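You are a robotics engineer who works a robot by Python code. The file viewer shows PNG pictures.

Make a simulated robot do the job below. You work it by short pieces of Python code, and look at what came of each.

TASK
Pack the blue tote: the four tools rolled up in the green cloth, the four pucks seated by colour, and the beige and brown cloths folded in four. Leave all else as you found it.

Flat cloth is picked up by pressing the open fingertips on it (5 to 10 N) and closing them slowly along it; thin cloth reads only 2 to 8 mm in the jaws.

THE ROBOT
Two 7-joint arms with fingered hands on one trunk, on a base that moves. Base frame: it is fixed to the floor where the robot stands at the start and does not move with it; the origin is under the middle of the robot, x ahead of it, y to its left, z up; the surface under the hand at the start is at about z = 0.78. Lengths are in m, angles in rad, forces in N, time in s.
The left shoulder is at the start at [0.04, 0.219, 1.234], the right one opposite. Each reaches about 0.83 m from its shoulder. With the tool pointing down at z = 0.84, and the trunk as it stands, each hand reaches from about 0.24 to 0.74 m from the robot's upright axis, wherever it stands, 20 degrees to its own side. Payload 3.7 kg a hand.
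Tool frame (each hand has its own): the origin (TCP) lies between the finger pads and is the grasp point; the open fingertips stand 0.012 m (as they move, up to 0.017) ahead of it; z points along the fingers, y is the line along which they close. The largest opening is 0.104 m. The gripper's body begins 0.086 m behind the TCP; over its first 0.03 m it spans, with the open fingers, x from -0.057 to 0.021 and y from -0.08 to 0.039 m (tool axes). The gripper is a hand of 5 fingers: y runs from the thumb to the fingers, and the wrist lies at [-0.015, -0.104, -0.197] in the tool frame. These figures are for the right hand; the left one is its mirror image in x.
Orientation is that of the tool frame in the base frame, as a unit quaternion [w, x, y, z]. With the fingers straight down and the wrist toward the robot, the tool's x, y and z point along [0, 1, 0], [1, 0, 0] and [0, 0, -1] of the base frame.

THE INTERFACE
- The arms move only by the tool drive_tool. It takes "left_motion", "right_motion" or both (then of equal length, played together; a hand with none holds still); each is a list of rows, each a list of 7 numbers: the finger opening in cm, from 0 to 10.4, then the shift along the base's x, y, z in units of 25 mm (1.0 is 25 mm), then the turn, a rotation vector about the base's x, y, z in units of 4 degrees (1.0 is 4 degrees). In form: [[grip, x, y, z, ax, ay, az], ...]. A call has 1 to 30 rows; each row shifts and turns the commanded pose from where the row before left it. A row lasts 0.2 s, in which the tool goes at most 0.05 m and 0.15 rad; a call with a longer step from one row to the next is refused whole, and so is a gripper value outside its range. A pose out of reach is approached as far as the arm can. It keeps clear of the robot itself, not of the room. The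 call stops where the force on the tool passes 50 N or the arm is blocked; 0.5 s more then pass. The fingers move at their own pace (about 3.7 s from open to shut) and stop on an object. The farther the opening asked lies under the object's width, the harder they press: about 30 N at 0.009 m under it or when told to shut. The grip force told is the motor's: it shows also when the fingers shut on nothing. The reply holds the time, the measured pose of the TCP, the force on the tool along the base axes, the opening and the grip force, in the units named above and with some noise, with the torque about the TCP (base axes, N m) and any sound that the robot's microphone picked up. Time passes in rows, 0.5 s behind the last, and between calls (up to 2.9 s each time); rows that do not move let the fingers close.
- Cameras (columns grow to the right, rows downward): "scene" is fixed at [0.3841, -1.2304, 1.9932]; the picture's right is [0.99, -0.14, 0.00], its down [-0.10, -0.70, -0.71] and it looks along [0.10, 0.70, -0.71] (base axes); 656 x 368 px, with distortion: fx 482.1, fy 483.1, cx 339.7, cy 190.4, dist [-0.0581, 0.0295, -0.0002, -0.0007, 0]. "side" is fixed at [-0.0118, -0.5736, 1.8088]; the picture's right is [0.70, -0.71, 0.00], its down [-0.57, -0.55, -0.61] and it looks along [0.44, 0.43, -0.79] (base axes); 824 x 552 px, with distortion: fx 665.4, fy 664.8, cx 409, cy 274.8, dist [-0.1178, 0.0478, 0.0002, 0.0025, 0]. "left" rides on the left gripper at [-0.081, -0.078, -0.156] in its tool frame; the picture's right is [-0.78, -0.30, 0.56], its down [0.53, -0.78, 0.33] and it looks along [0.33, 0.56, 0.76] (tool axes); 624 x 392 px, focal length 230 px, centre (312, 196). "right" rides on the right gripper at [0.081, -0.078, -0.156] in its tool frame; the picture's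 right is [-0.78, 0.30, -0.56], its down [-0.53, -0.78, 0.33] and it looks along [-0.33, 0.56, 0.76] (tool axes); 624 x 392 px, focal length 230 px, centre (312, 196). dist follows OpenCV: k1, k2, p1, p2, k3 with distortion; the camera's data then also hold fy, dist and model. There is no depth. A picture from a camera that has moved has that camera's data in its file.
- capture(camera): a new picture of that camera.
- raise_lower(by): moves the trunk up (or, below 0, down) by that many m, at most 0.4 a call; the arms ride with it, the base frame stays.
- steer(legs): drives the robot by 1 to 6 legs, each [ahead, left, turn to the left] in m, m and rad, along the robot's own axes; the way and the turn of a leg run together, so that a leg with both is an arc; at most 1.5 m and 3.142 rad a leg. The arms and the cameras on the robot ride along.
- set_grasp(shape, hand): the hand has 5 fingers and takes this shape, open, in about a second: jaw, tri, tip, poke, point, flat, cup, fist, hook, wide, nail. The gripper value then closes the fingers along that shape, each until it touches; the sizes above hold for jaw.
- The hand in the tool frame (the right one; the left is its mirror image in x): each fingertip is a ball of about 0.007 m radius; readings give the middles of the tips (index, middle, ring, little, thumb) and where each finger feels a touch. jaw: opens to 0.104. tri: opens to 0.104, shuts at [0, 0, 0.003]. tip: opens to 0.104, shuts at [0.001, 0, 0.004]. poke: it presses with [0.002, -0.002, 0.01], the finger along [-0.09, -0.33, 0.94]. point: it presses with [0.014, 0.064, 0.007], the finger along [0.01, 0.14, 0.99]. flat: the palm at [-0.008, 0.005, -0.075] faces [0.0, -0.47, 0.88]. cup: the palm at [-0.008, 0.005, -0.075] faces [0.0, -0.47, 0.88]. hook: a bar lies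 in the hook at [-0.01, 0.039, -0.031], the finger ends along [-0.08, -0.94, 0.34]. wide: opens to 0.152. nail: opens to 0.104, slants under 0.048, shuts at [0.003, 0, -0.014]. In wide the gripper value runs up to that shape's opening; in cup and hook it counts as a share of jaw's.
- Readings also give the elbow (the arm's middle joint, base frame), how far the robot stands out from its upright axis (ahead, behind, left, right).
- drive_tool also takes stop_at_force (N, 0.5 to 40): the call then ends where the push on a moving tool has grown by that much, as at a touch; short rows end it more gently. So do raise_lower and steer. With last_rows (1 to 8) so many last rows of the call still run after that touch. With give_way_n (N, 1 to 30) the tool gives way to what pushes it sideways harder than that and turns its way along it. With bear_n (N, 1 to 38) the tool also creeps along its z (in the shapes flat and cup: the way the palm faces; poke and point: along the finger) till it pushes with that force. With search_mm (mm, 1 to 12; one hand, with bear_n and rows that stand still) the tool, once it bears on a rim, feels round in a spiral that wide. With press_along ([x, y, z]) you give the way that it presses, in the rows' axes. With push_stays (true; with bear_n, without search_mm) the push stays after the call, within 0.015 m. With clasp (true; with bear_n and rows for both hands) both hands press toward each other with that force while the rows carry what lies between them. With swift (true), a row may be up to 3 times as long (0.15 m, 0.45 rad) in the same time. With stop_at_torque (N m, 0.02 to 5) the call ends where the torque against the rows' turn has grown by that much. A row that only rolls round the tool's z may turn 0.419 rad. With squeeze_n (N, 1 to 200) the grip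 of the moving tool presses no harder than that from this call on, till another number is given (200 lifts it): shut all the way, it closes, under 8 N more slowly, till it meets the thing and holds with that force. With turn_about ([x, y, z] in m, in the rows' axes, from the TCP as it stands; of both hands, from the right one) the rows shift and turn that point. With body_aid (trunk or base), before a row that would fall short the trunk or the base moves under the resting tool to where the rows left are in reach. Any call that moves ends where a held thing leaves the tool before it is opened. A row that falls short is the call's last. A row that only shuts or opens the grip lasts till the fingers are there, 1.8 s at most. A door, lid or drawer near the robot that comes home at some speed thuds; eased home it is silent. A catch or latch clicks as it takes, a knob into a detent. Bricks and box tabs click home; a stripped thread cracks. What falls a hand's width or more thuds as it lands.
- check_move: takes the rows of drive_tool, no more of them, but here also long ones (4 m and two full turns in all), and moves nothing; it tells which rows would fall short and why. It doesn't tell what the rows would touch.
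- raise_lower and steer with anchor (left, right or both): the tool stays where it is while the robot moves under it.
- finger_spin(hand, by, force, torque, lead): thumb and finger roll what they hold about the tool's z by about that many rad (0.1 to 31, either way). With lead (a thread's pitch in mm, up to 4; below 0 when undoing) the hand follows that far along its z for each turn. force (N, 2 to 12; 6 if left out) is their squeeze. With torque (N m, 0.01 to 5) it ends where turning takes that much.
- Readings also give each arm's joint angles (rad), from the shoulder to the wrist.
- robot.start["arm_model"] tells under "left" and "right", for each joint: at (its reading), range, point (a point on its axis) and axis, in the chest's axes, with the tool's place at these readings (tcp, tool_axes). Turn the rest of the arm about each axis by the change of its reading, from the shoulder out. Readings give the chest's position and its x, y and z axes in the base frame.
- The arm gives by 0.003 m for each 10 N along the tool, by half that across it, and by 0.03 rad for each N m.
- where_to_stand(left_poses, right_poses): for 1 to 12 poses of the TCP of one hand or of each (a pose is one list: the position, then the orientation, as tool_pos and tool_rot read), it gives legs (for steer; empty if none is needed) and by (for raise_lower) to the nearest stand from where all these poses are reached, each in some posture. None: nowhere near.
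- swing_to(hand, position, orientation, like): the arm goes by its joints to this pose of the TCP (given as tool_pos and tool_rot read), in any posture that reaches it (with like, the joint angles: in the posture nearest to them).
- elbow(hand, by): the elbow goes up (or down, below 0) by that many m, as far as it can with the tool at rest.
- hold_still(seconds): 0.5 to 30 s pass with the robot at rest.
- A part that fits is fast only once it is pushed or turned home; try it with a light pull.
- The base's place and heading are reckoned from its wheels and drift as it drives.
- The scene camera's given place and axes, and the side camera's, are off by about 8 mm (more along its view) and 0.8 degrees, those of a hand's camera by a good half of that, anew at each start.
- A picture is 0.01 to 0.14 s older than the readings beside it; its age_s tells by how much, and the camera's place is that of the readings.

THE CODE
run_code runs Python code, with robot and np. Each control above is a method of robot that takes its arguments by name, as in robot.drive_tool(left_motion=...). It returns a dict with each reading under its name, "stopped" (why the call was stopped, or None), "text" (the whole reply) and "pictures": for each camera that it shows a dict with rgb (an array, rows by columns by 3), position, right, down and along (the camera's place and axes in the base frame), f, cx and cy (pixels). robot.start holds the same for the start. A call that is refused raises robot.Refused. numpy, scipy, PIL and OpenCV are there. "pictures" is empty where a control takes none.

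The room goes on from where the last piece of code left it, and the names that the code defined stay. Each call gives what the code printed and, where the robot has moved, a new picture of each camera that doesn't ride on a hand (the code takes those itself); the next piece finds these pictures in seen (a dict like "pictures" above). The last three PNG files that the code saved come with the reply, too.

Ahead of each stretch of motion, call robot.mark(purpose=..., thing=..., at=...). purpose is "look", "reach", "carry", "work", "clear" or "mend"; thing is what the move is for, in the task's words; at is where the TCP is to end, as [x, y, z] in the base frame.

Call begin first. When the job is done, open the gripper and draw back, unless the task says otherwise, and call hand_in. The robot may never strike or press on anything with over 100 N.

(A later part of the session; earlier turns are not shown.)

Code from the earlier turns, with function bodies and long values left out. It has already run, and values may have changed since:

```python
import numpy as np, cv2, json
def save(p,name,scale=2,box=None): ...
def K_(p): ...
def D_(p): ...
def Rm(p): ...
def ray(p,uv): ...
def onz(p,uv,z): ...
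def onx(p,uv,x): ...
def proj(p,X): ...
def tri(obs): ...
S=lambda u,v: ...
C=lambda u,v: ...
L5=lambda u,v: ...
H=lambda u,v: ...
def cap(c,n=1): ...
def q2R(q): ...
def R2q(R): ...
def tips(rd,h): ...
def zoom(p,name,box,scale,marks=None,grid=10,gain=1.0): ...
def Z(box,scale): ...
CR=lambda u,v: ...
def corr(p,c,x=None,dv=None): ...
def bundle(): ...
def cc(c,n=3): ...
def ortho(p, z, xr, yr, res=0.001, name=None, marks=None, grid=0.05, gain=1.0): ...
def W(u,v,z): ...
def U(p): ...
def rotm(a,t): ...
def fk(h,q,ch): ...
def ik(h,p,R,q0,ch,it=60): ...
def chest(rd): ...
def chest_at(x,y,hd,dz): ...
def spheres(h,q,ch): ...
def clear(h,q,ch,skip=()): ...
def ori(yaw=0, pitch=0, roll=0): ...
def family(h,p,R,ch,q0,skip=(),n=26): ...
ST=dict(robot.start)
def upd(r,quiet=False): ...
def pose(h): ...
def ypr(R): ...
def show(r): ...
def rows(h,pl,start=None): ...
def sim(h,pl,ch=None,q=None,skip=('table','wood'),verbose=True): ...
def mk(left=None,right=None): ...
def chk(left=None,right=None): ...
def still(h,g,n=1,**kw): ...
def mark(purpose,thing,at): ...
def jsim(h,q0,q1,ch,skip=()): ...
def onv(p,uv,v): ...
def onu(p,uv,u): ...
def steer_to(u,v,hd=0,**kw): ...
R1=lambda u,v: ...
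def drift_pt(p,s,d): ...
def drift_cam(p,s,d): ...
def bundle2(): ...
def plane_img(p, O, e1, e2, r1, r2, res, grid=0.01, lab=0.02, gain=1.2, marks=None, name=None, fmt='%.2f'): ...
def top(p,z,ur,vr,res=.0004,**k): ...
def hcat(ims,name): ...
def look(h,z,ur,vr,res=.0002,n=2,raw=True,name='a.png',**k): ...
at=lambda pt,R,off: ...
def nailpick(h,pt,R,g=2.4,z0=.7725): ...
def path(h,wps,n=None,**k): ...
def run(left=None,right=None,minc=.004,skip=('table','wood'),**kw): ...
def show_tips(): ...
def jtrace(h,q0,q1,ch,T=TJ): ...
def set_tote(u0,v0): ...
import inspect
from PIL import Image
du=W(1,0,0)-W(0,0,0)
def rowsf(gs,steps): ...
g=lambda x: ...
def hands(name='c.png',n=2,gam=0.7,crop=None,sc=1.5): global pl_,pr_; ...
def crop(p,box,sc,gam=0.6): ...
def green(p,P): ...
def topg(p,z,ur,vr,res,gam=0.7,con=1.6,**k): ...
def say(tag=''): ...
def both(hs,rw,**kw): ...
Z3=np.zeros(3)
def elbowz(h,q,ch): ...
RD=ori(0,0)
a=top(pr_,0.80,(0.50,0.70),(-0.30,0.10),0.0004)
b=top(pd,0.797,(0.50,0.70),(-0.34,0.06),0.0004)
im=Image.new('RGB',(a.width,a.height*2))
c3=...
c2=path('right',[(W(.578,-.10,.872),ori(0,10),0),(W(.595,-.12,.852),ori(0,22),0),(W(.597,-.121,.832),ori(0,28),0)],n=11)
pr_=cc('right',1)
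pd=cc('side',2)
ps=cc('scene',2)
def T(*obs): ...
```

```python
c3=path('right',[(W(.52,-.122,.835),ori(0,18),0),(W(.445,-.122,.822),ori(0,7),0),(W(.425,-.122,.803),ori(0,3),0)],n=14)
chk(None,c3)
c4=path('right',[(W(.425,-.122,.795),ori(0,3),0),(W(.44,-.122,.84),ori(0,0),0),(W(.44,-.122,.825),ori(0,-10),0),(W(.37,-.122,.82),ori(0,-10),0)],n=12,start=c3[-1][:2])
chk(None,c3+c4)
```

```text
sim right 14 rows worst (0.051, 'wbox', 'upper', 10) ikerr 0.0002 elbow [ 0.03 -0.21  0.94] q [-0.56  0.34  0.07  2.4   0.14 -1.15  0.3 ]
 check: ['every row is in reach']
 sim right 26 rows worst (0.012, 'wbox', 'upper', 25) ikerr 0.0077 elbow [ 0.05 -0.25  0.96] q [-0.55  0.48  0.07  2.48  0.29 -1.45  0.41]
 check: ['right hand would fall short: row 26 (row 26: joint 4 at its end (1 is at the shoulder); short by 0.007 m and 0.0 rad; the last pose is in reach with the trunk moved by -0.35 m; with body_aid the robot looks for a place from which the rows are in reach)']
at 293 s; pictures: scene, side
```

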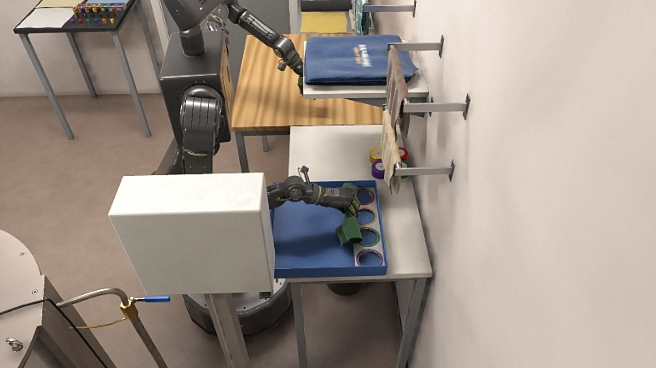

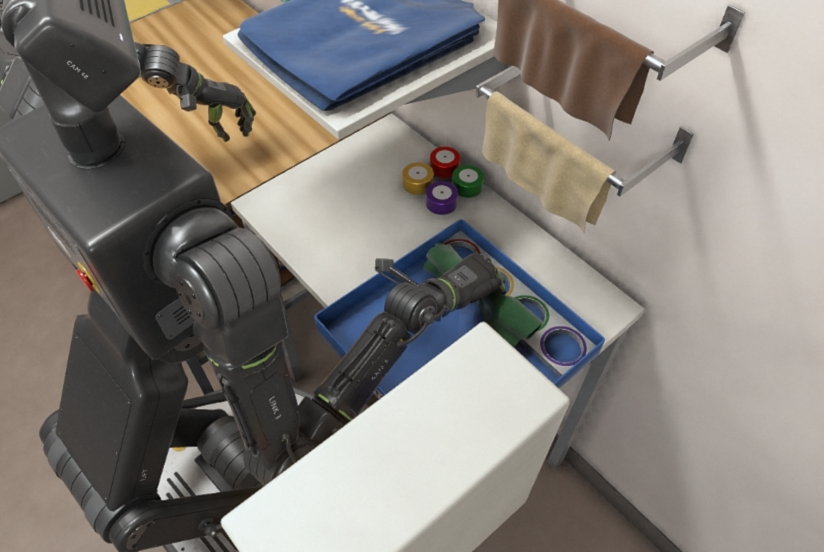

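```python
mark('carry','tools rolled in the green cloth',W(.425,-.122,.797))
r=steer_to(0.01,0.123)
say(); print(ST['robot x, y, heading'])
c3=path('right',[(W(.46,-.124,.828),ori(0,14),0),(W(.428,-.124,.808),ori(0,4),0)],n=9)
chk(None,c3)
r=run(right=c3); say()
robot.capture(camera='right'); pr_=cc('right',1); pd=cc('side',2); ps=cc('scene',2)
hcat([crop(pr_,(60,60,480,392),2,0.8),crop(pd,(300,220,520,430),3.16,.8),crop(ps,(250,160,360,290),3.8,.8)],'a.png')
```

```text
t 297.6 stopped: None | base [0.0183, 0.1189, 0.004] chest z 1.2041
  left uvz [0.3571 0.5001 0.8699] ypr [-12.3  -0.3   0.1] F [-0.3, -0.5, -0.5] w 0.0256 gf 0.1 elb [0.02 0.66 1.2 ] q [ 0.7   1.57 -1.21  2.14  0.9  -0.57  0.6 ] (0.192, 'shelf', 'cam')
  right uvz [ 0.4953 -0.1204  0.8328] ypr [ 0.2 28.4 -0.1] F [-0.1, 0.3, -1.8] w 0.0032 gf 14.5 elb [ 0.02 -0.18  0.9 ] q [-0.22  0.27  0.02  2.06  0.01 -0.71  0.28] (0.069, 'toteN', 'hand')
   {'right_touch': [[0.0098, 0.0011, -0.0164], None, None, None, [0.0004, -0.0194, -0.0181]], 'stops so far': '1, the hardest at 52 N'}
 left w 0.0256 gf 0.1 [[-0.0064, 0.0198, 0.0038], [0.0106, 0.0204, 0.0035], [-0.0003, -0.0201, 0.0031]]
 right w 0.0032 gf 14.5 [[0.007, -0.0012, 0.0029], [-0.0102, -0.0034, 0.0018], [0.0021, -0.0168, 0.0024]]
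[0.0183, 0.1189, 0.004]
 sim right 9 rows worst (0.051, 'wbox', 'upper', 8) ikerr 0.0002 elbow [ 0.04 -0.21  0.91] q [-0.18  0.37  0.    2.15  0.2  -1.24  0.29]
 check: ['every row is in reach']
t 300.0 stopped: None | base [0.0184, 0.1189, 0.004] chest z 1.2039
  left uvz [0.3564 0.5004 0.8702] ypr [-12.2  -0.3   0. ] F [-0.2, -0.3, -0.5] w 0.0256 gf 0.2 elb [0.02 0.66 1.2 ] q [ 0.7   1.57 -1.21  2.14  0.9  -0.57  0.6 ] (0.193, 'shelf', 'cam')
  right uvz [ 0.4278 -0.1241  0.8085] ypr [-0.2  4.2 -0.2] F [0.1, 0.1, -1.6] w 0.0032 gf 14.0 elb [ 0.04 -0.21  0.91] q [-0.18  0.36  0.01  2.16  0.18 -1.25  0.28] (0.055, 'wbox', 'upper')
   {'right_touch': [[0.01, 0.0001, -0.0155], None, None, None, [0.0021, -0.0189, -0.0176]], "right joints allow a turn about the tool's z of": [1.047, -4.014], 'stops so far': '1, the hardest at 52 N'}
 left w 0.0256 gf 0.2 [[-0.0064, 0.0198, 0.0038], [0.0106, 0.0204, 0.0035], [-0.0003, -0.0201, 0.0031]]
 right w 0.0032 gf 14.0 [[0.007, -0.0012, 0.0029], [-0.0102, -0.0034, 0.0018], [0.0021, -0.0168, 0.0024]]
at 301 s; pictures: scene, side, a.png
```

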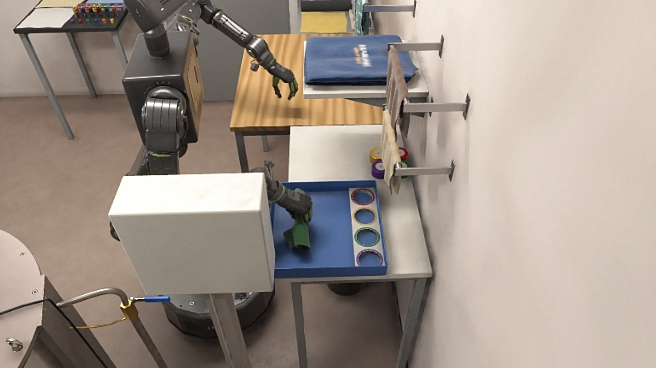

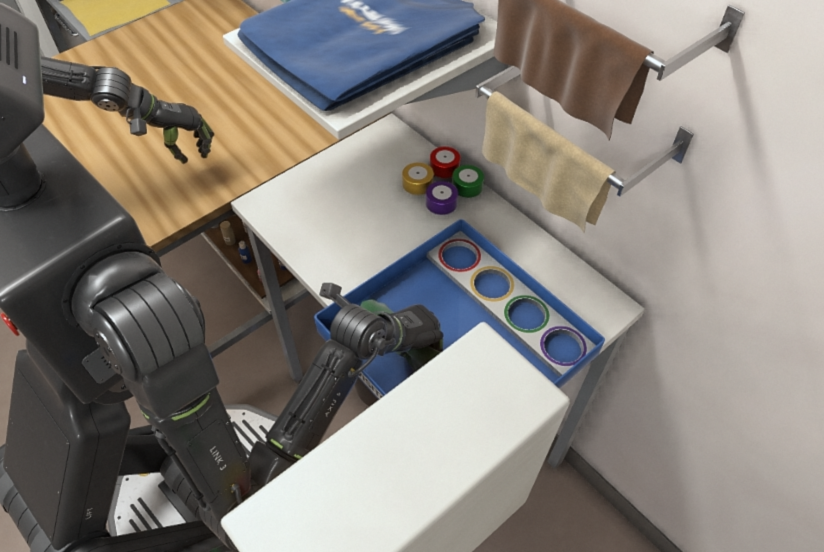

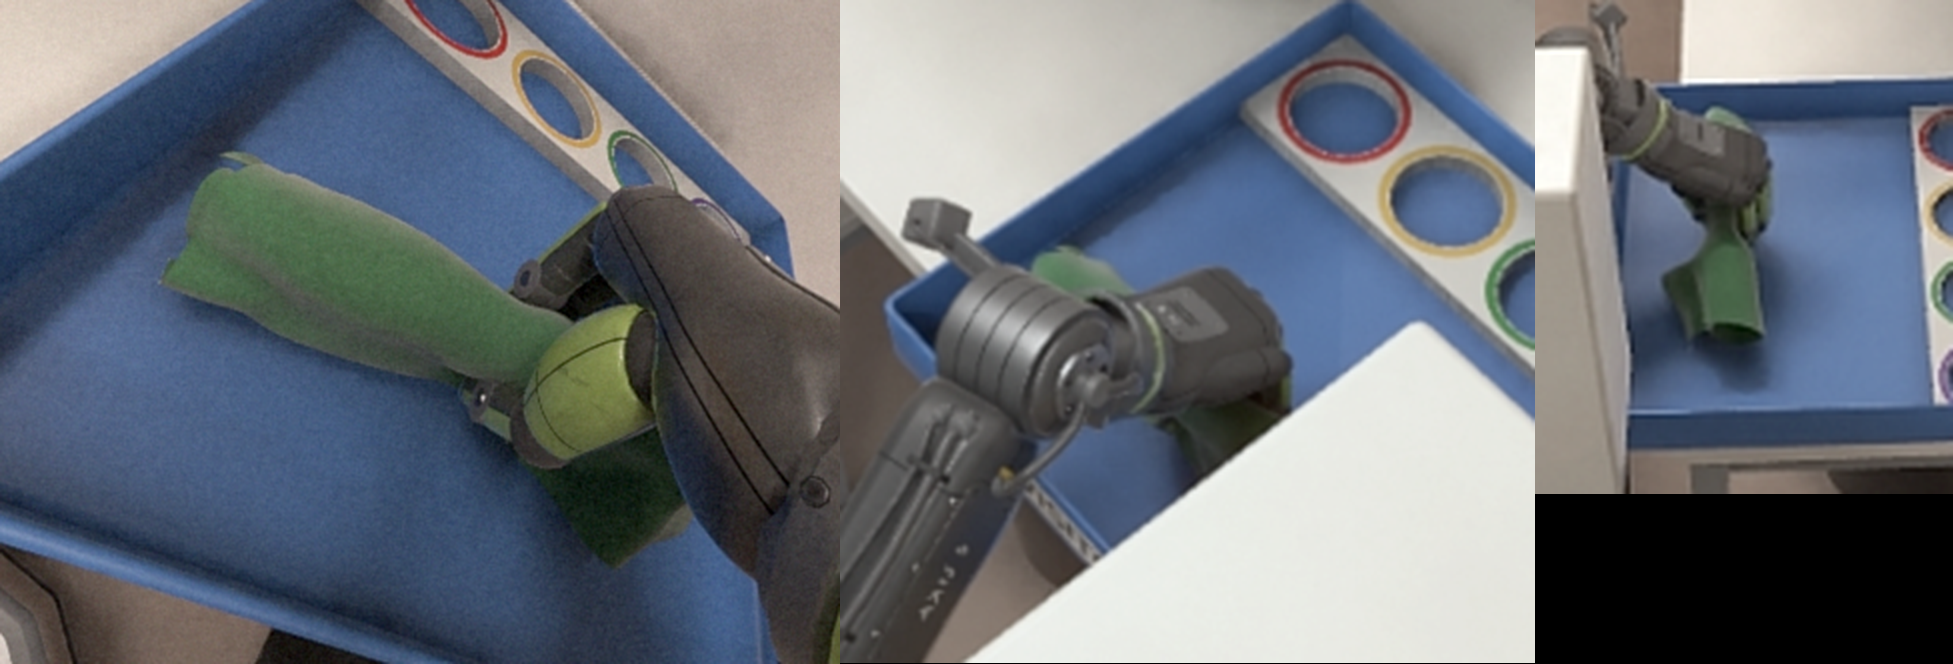

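```python
r=run(right=path('right',[(W(.427,-.124,.790),ori(0,2),0)],n=9,ease=False),stop_at_force=2.5)
p,R=pose('right'); zf=U(p)[2]; print('touch z',zf)
mark('clear','tools rolled in the green cloth',W(.44,-.124,.83))
gs=[0.9,1.4,1.9,2.4,2.9,3.4,3.9,4.4,4.9,5.4,5.4,5.4]
st=[np.array([0,0,0.001]),Z3]+[du*0.0021]*9+[Z3]
r=both(['right'],rowsf(gs,st)); say(); print(r.get('right_touch'))
robot.capture(camera='right'); pr_=cc('right',1); ps=cc('scene',2)
hcat([crop(pr_,(60,60,480,392),2.5,0.7),crop(ps,(250,160,360,290),6.4,.7)],'a.png')
```

```text
t 306.1 stopped: stopped in row 7 (right hand): the force on the tool changed by as much as was asked; the commanded pose now lies on the row's line, as far along as the tool got | base [0.0184, 0.1189, 0.004] chest z 1.2039
  left uvz [0.3564 0.5004 0.8702] ypr [-12.2  -0.3   0. ] F [-0.2, -0.3, -0.3] w 0.0256 gf 0.1 elb [0.02 0.66 1.2 ] q [ 0.7   1.57 -1.21  2.14  0.9  -0.57  0.6 ] (0.193, 'shelf', 'hand')
  right uvz [ 0.4273 -0.1244  0.7974] ypr [0.2 2.6 0.3] F [-0.4, 0.1, -0.9] w 0.0032 gf 13.8 elb [ 0.04 -0.21  0.91] q [-0.18  0.36  0.    2.13  0.2  -1.24  0.27] (0.052, 'toteN', 'hand')
   {'right_touch': [[0.0093, 0.0009, -0.0168], None, None, None, [0.0008, -0.0196, -0.0174]], "right joints allow a turn about the tool's z of": [1.047, -4.014], 'stops so far': '1, the hardest at 52 N', 'stopped in row 7 (right hand)': "the force on the tool changed by as much as was asked; the commanded pose now lies on the row's line, as far along as the tool got"}
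touch z 0.7974
t 309.6 stopped: None | base [0.0183, 0.1189, 0.004] chest z 1.2039
  left uvz [0.3561 0.5006 0.8703] ypr [-12.2  -0.3   0. ] F [-0.1, -0.3, -0.3] w 0.0256 gf 0.1 elb [0.02 0.66 1.2 ] q [ 0.7   1.57 -1.21  2.14  0.9  -0.57  0.6 ] (0.193, 'shelf', 'cam')
  right uvz [ 0.4449 -0.1242  0.7986] ypr [0.2 2.5 0.3] F [-1.3, -0.1, 1.3] w 0.0556 gf 0.0 elb [ 0.06 -0.21  0.91] q [-0.12  0.36 -0.01  2.08  0.21 -1.25  0.27] (0.055, 'wbox', 'upper')
   {'right_touch': [None, None, None, None, [0.004, -0.0401, 0.0122]], "right joints allow a turn about the tool's z of": [1.222, -3.84], 'stops so far': '1, the hardest at 52 N'}
 left w 0.0256 gf 0.1 [[-0.0064, 0.0198, 0.0038], [0.0106, 0.0204, 0.0035], [-0.0003, -0.0201, 0.0031]]
 right w 0.0556 gf 0.0 [[0.006, 0.0341, 0.0039], [-0.011, 0.0334, 0.005], [-0.0001, -0.0368, 0.0026]]
[None, None, None, None, [0.004, -0.0401, 0.0122]]
at 310 s; pictures: scene, side, a.png
```

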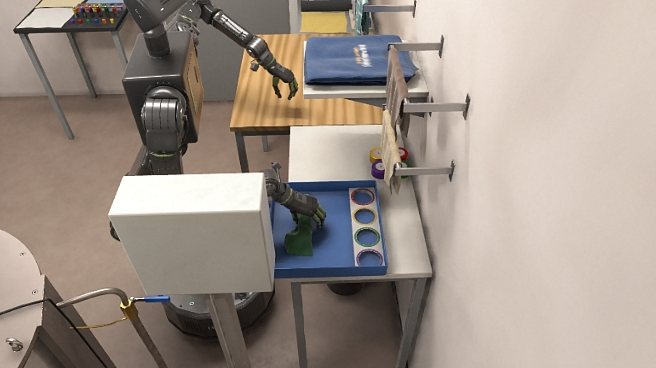

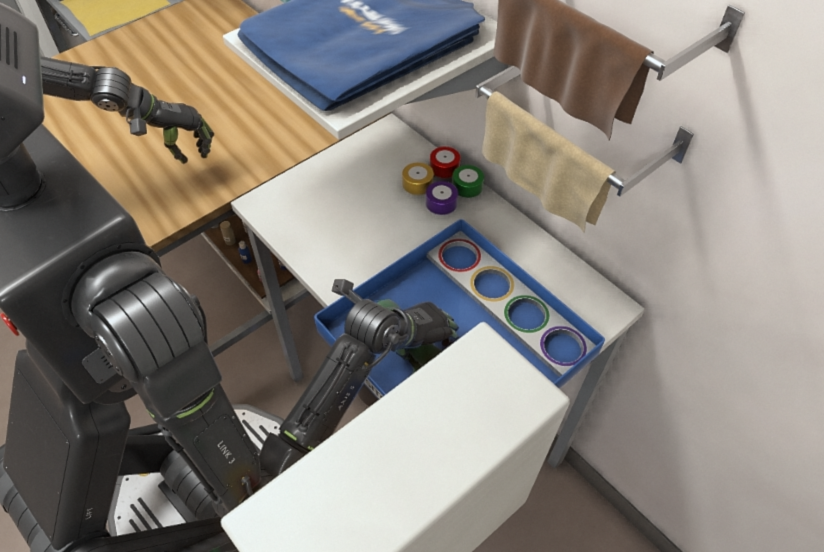

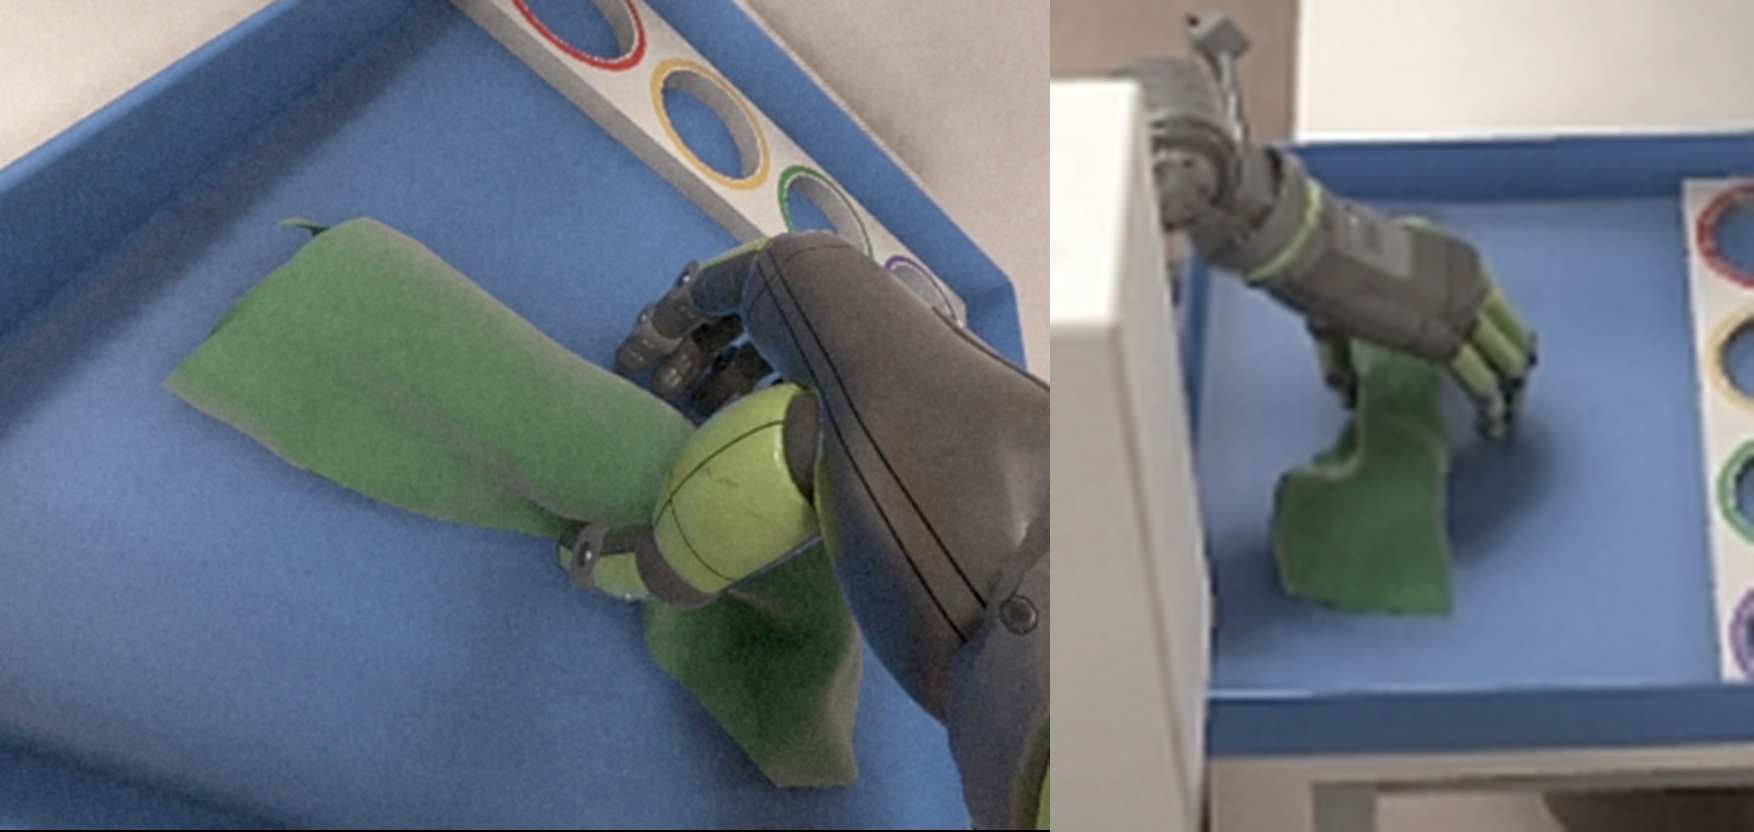

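```python
pR=path('right',[(W(.440,-.124,.808),ori(0,2),6.2),(W(.441,-.124,.842),ori(0,0),6.2)],n=6)
r=run(right=pR); say()
robot.capture(camera='right'); pr_=cc('right',4); ps=cc('scene',5)
a=top(pr_,0.795,(0.33,0.52),(-0.32,0.04),0.0003,name='b.png')
hcat([crop(pr_,(60,60,480,392),2.5,0.7),crop(ps,(250,160,360,290),6.4,.7)],'a.png')
```

```text
t 311.9 stopped: None | base [0.0184, 0.1189, 0.004] chest z 1.2039
  left uvz [0.3566 0.5005 0.8701] ypr [-12.2  -0.3   0. ] F [-0.1, -0.2, -0.3] w 0.0256 gf 0.0 elb [0.02 0.66 1.2 ] q [ 0.7   1.57 -1.21  2.14  0.9  -0.57  0.6 ] (0.193, 'shelf', 'cam')
  right uvz [ 0.4427 -0.1239  0.8412] ypr [-0.2  0.3 -0.2] F [-0.1, -0.2, 0.0] w 0.0628 gf 0.1 elb [ 0.08 -0.22  0.91] q [-0.03  0.39 -0.    2.17  0.25 -1.46  0.29] (0.05, 'wbox', 'upper')
   {"right joints allow a turn about the tool's z of": [1.571, -4.014], 'stops so far': '1, the hardest at 52 N'}
 left w 0.0256 gf 0.0 [[-0.0064, 0.0198, 0.0038], [0.0106, 0.0204, 0.0035], [-0.0003, -0.0201, 0.0031]]
 right w 0.0628 gf 0.1 [[0.0054, 0.0387, 0.0042], [-0.0104, 0.0378, 0.0037], [-0.0001, -0.0387, 0.0026]]
at 312 s; pictures: scene, side, b.png, a.png
```

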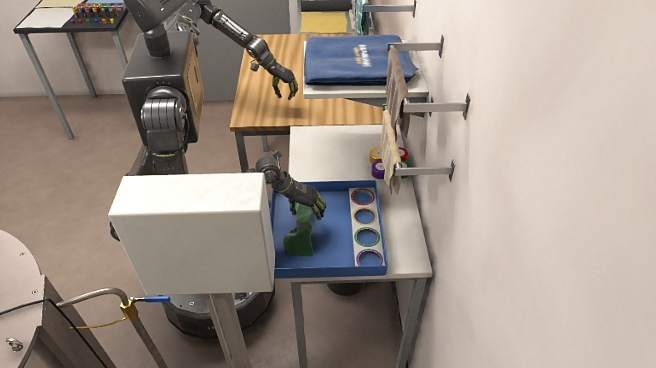

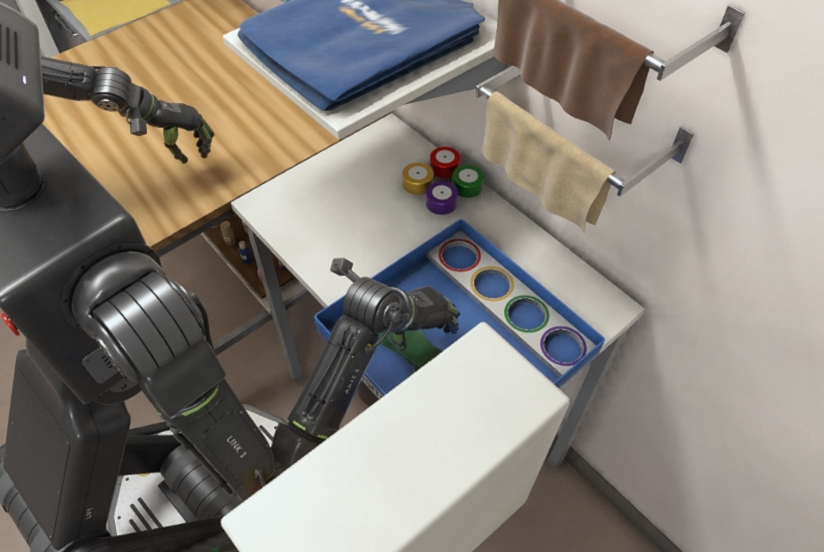

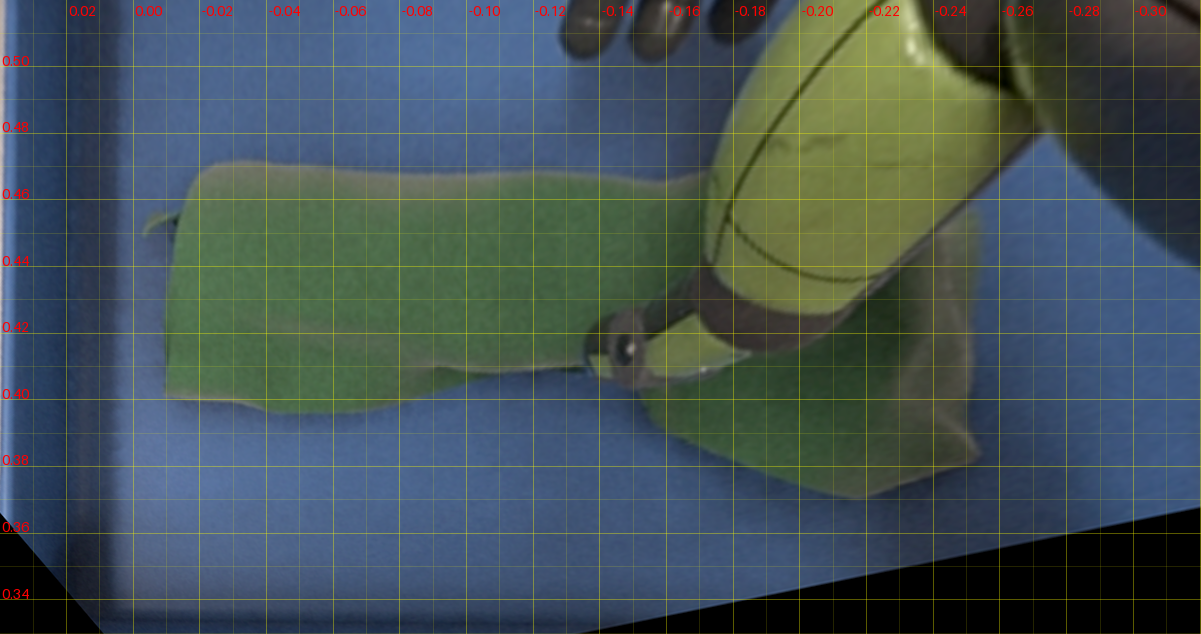

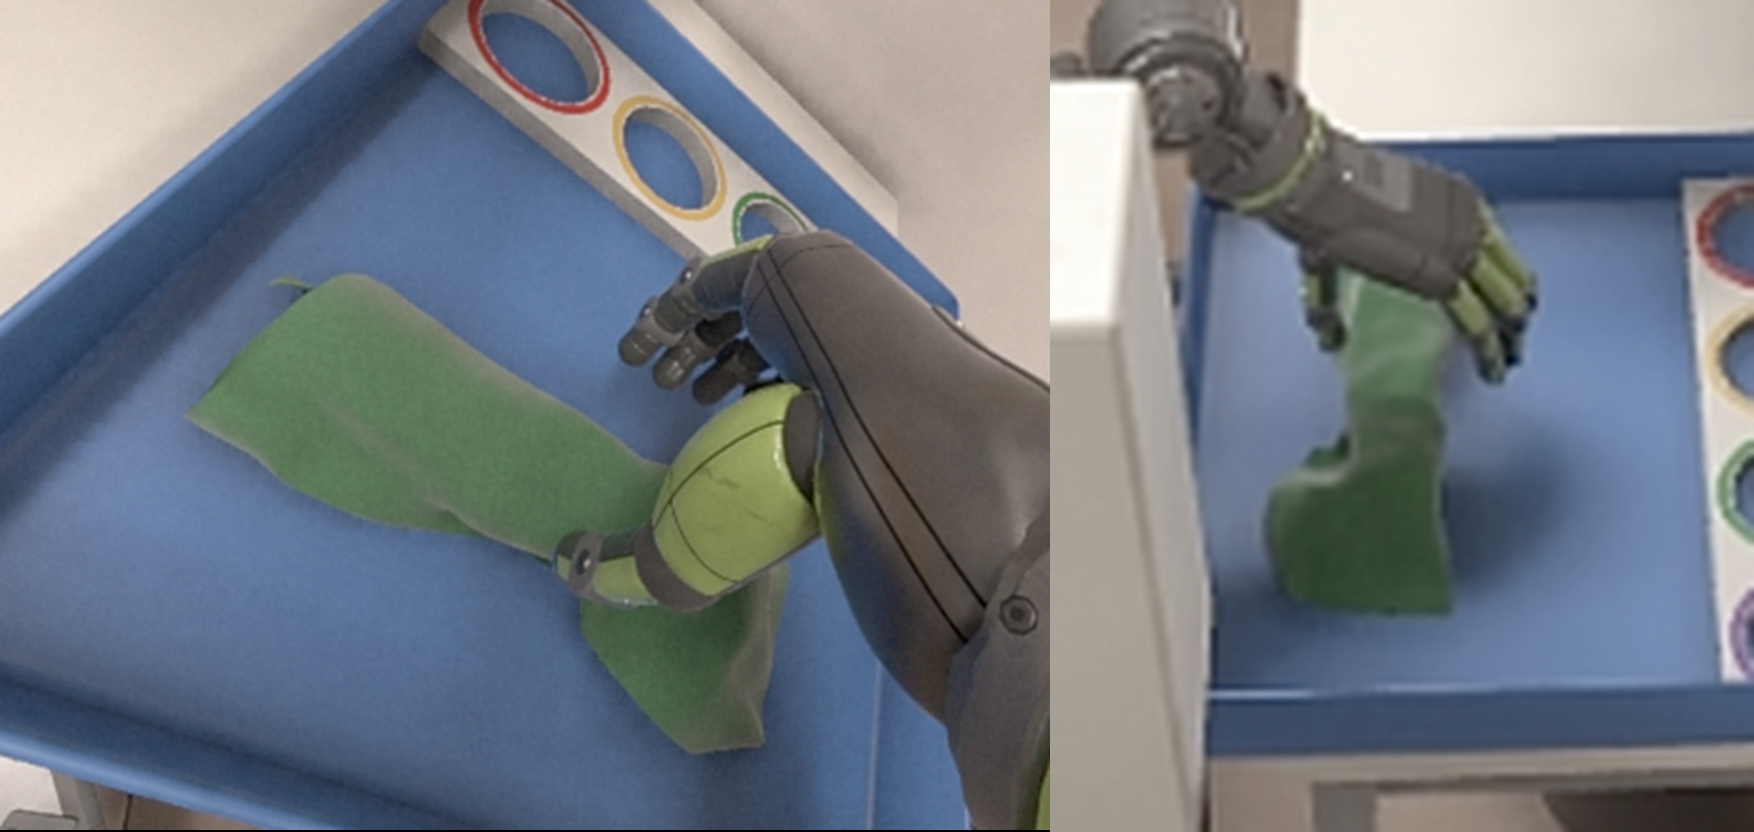

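```python
mark('work','tools rolled in the green cloth (roll it onto its tail)',W(.375,-.115,.815))
pR=path('right',[(W(.452,-.115,.842),RD,0.4),(W(.455,-.115,.834),RD,0.4)],n=10); pR=[(p,R,0.4) for p,R,g in pR]
r=run(right=pR)
r=run(right=path('right',[(W(.455,-.115,.803),RD,0.4)],n=10,ease=False),stop_at_force=2)
print(r.get('right_touch'))
robot.capture(camera='right'); pr_=cc('right',2); ps=cc('scene',3)
hcat([crop(pr_,(60,60,480,392),2.5,0.7),crop(ps,(250,160,360,290),6.4,.7)],'a.png')
```

```text
t 314.4 stopped: None | base [0.0184, 0.1189, 0.004] chest z 1.2039
  left uvz [0.3566 0.5005 0.8701] ypr [-12.2  -0.3   0. ] F [-0.3, -0.2, -0.5] w 0.0256 gf 0.1 elb [0.02 0.66 1.2 ] q [ 0.7   1.57 -1.21  2.14  0.9  -0.57  0.6 ] (0.193, 'shelf', 'cam')
  right uvz [ 0.4547 -0.1156  0.8346] ypr [-0.2 -0.3 -0.2] F [0.0, 0.0, 0.2] w 0.0036 gf 0.1 elb [ 0.1  -0.21  0.91] q [ 0.01  0.37 -0.04  2.11  0.23 -1.46  0.29] (0.057, 'wbox', 'upper')
   {"right joints allow a turn about the tool's z of": [1.571, -3.84], 'stops so far': '1, the hardest at 52 N'}
t 315.8 stopped: stopped in row 5 (right hand): the force on the tool changed by as much as was asked; the commanded pose now lies on the row's line, as far along as the tool got | base [0.0184, 0.1189, 0.004] chest z 1.2039
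  left uvz [0.3568 0.5006 0.87  ] ypr [-12.2  -0.3   0. ] F [0.1, -0.4, -0.1] w 0.0256 gf 0.0 elb [0.02 0.66 1.2 ] q [ 0.7   1.57 -1.21  2.14  0.9  -0.57  0.6 ] (0.193, 'shelf', 'cam')
  right uvz [ 0.4541 -0.1151  0.8264] ypr [-0.2 -0.3 -0.2] F [-0.4, -0.2, -0.1] w 0.0048 gf 0.1 elb [ 0.09 -0.21  0.91] q [-0.    0.37 -0.04  2.1   0.22 -1.43  0.29] (0.058, 'wbox', 'upper')
   {"right joints allow a turn about the tool's z of": [1.571, -3.84], 'stops so far': '1, the hardest at 52 N', 'stopped in row 5 (right hand)': "the force on the tool changed by as much as was asked; the commanded pose now lies on the row's line, as far along as the tool got"}
None
at 316 s; pictures: scene, side, a.png
```

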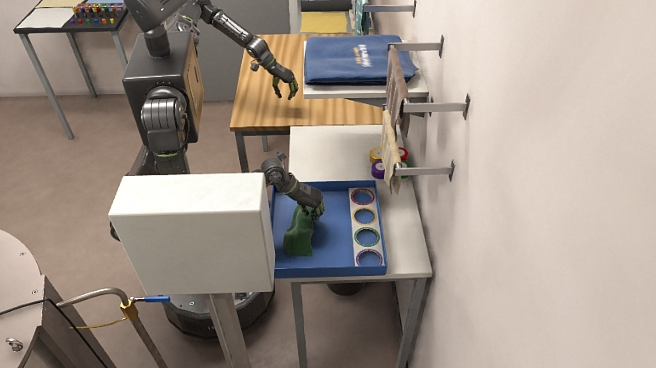

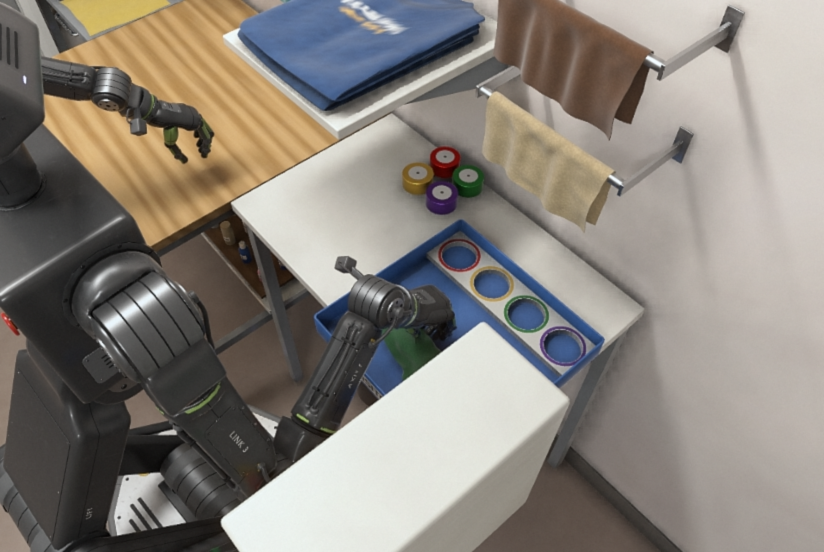

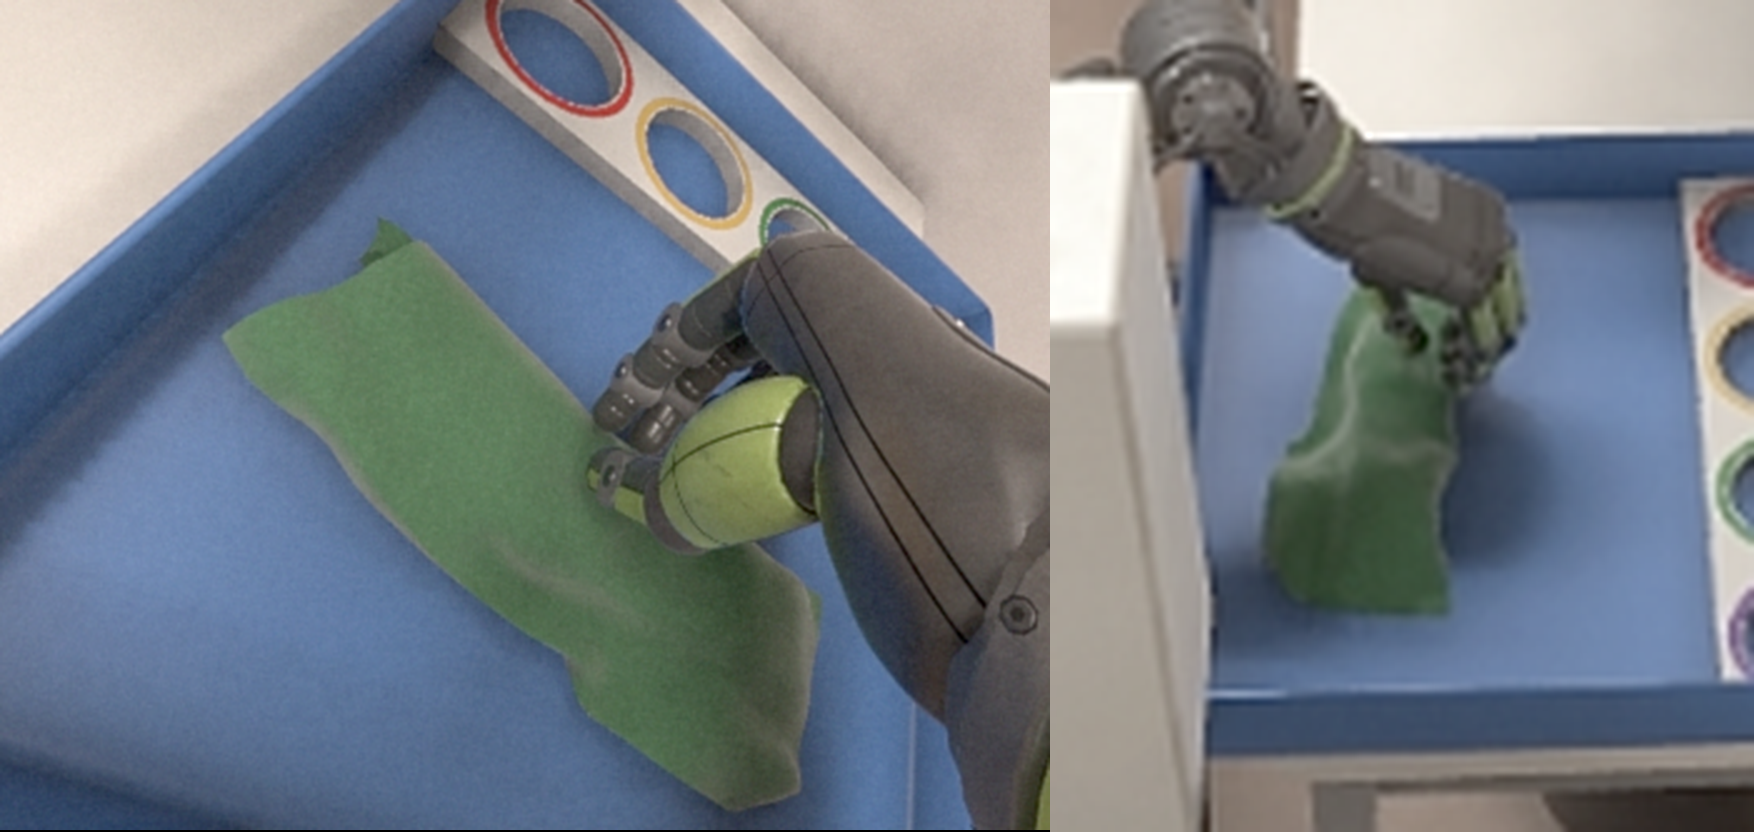

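```python
pr_=cc('right',5); pd=cc('side',5); ps=cc('scene',6)
a=top(pr_,0.795,(0.33,0.52),(-0.32,0.04),0.0003)
b=top(ps,0.795,(0.33,0.52),(-0.32,0.04),0.0003)
im=Image.new('RGB',(a.width,a.height*2)); im.paste(a,(0,0)); im.paste(b,(0,a.height)); im.save('a.png')
crop(pd,(330,270,480,400),6,.7).save('b.png')
```

```text
at 316 s; pictures: a.png, b.png
```

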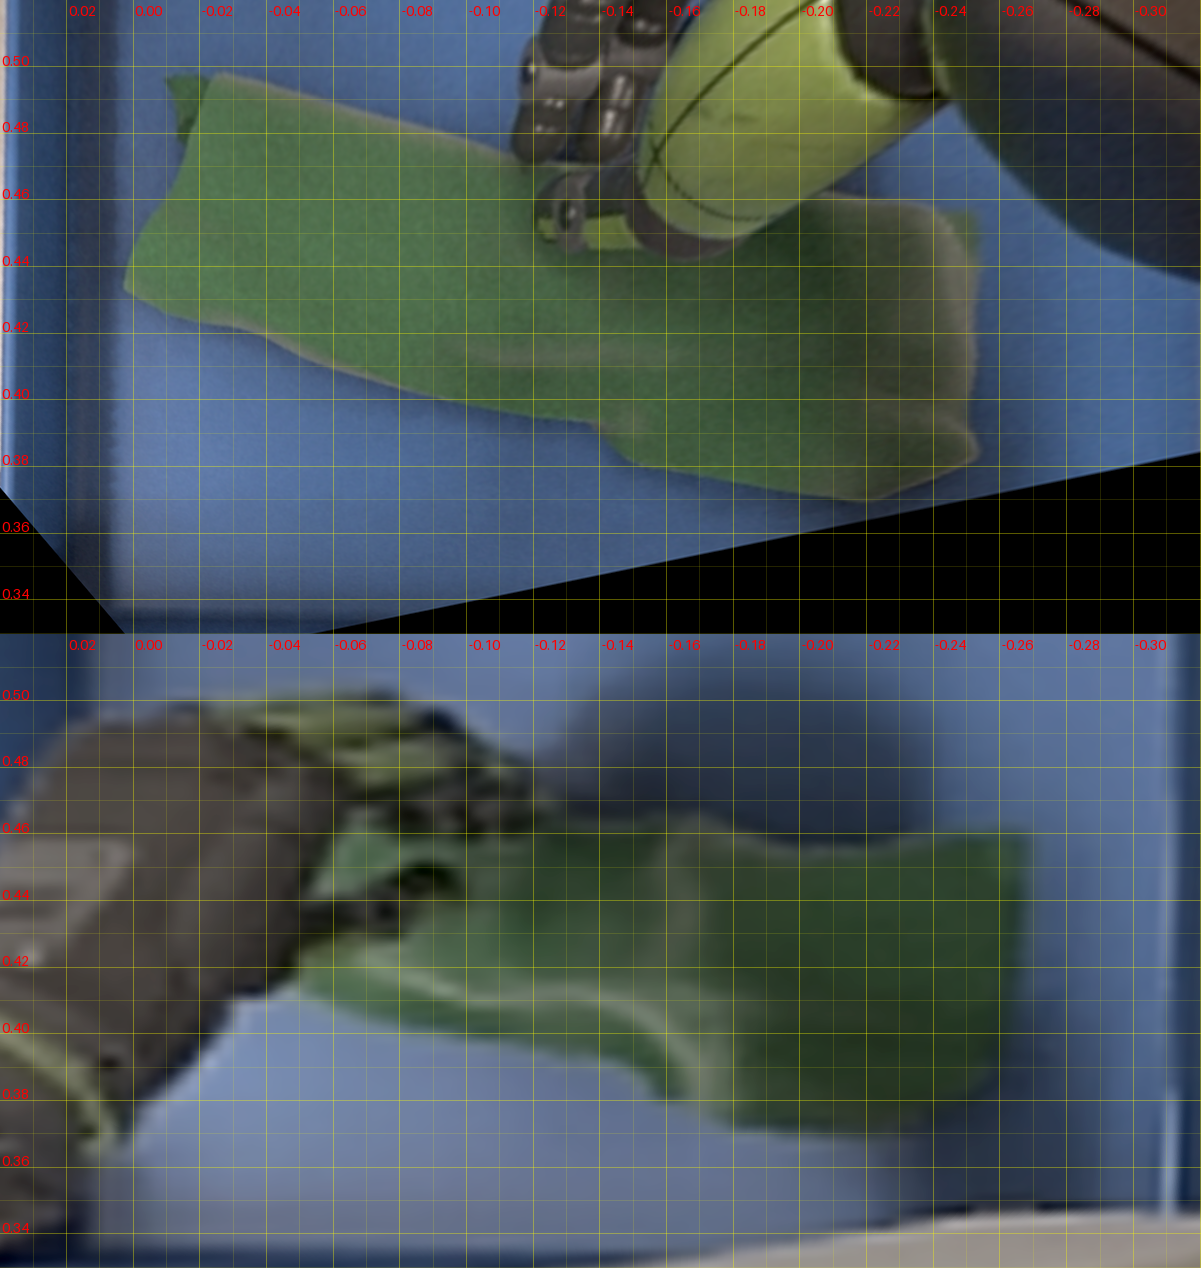

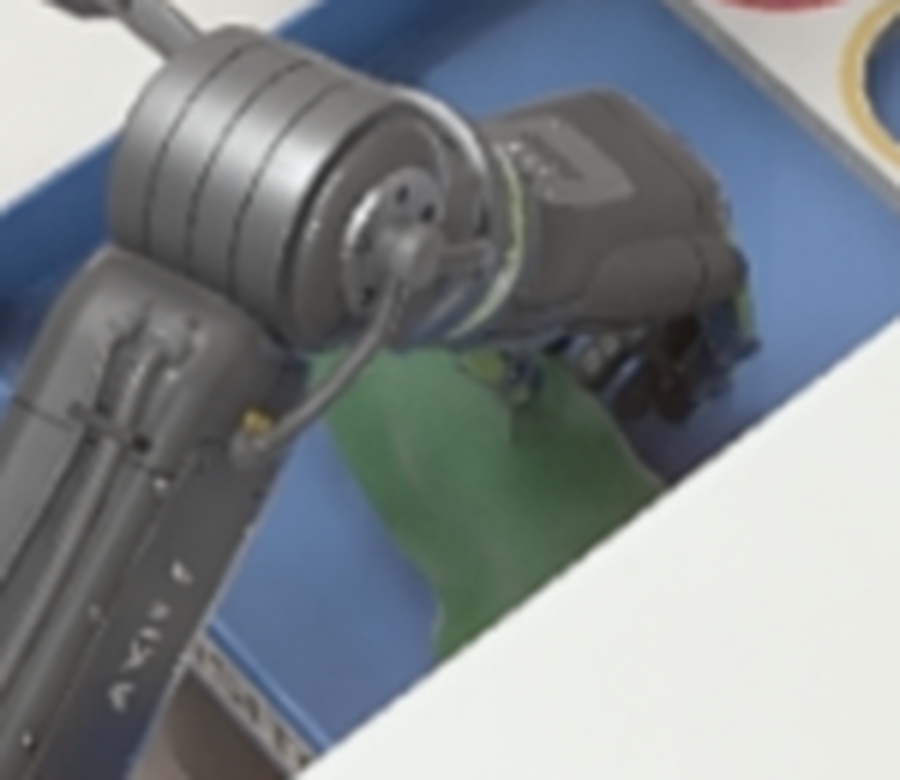

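```python
r=run(right=path('right',[(W(.463,-.10,.830),RD,0.4),(W(.466,-.082,.828),RD,0.4)],n=4))
r=run(right=path('right',[(W(.466,-.082,.803),RD,0.4)],n=10,ease=False),stop_at_force=1.5)
robot.capture(camera='right'); pr_=cc('right',2); a=top(pr_,0.795,(0.33,0.52),(-0.32,0.04),0.0003)
r=both(['right'],rowsf([0.4]*10,[-du*0.004]*10),bear_n=2.5); print(r.get('right_touch'))
robot.capture(camera='right'); pr_=cc('right',2); b=top(pr_,0.795,(0.33,0.52),(-0.32,0.04),0.0003)
im=Image.new('RGB',(a.width,a.height*2)); im.paste(a,(0,0)); im.paste(b,(0,a.height)); im.save('a.png')
ps=cc('scene',3)
hcat([crop(pr_,(60,60,480,392),2.5,0.7),crop(ps,(250,160,360,290),6.4,.7)],'b.png')
```

```text
t 317.1 stopped: None | base [0.0184, 0.1189, 0.004] chest z 1.2039
  left uvz [0.3567 0.5008 0.87  ] ypr [-12.2  -0.3   0. ] F [0.1, -0.2, -0.6] w 0.0256 gf 0.1 elb [0.02 0.66 1.2 ] q [ 0.7   1.57 -1.21  2.14  0.9  -0.57  0.6 ] (0.193, 'shelf', 'cam')
  right uvz [ 0.466  -0.0814  0.8284] ypr [0.3 0.2 0.3] F [-0.2, -0.3, 0.1] w 0.0048 gf 0.1 elb [ 0.11 -0.19  0.9 ] q [ 0.06  0.31 -0.12  2.07  0.14 -1.45  0.32] (0.077, 'switch', 'elbow')
   {"right joints allow a turn about the tool's z of": [1.222, -3.84], 'stops so far': '1, the hardest at 52 N'}
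t 319.3 stopped: stopped in row 8 (right hand): the force on the tool changed by as much as was asked; the commanded pose now lies on the row's line, as far along as the tool got | base [0.0184, 0.1189, 0.004] chest z 1.2039
  left uvz [0.3568 0.5007 0.87  ] ypr [-12.2  -0.3   0. ] F [0.2, -0.1, -0.5] w 0.0256 gf 0.0 elb [0.02 0.66 1.2 ] q [ 0.7   1.57 -1.21  2.14  0.9  -0.57  0.6 ] (0.193, 'shelf', 'cam')
  right uvz [ 0.4663 -0.0822  0.8117] ypr [0.3 0.2 0.3] F [0.2, -0.1, 0.6] w 0.005 gf 0.1 elb [ 0.1  -0.19  0.9 ] q [ 0.03  0.3  -0.13  2.04  0.14 -1.39  0.32] (0.079, 'switch', 'elbow')
   {"right joints allow a turn about the tool's z of": [1.222, -3.84], 'stops so far': '1, the hardest at 52 N', 'stopped in row 8 (right hand)': "the force on the tool changed by as much as was asked; the commanded pose now lies on the row's line, as far along as the tool got"}
t 322.5 stopped: None | base [0.0183, 0.1189, 0.004] chest z 1.2039
  left uvz [0.3562 0.5008 0.8702] ypr [-12.2  -0.3   0. ] F [-0.1, -0.4, -0.3] w 0.0256 gf 0.0 elb [0.02 0.66 1.2 ] q [ 0.7   1.57 -1.21  2.14  0.9  -0.57  0.6 ] (0.193, 'shelf', 'hand')
  right uvz [ 0.426  -0.0825  0.8126] ypr [0.3 0.3 0.2] F [0.3, 0.8, 4.1] w 0.0018 gf 1.5 elb [ 0.06 -0.19  0.9 ] q [-0.09  0.32 -0.11  2.17  0.12 -1.4   0.34] (0.066, 'toteN', 'hand')
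   {"right joints allow a turn about the tool's z of": [1.047, -4.014], 'stops so far': '1, the hardest at 52 N'}
None
at 324 s; pictures: scene, side, a.png, b.png
```

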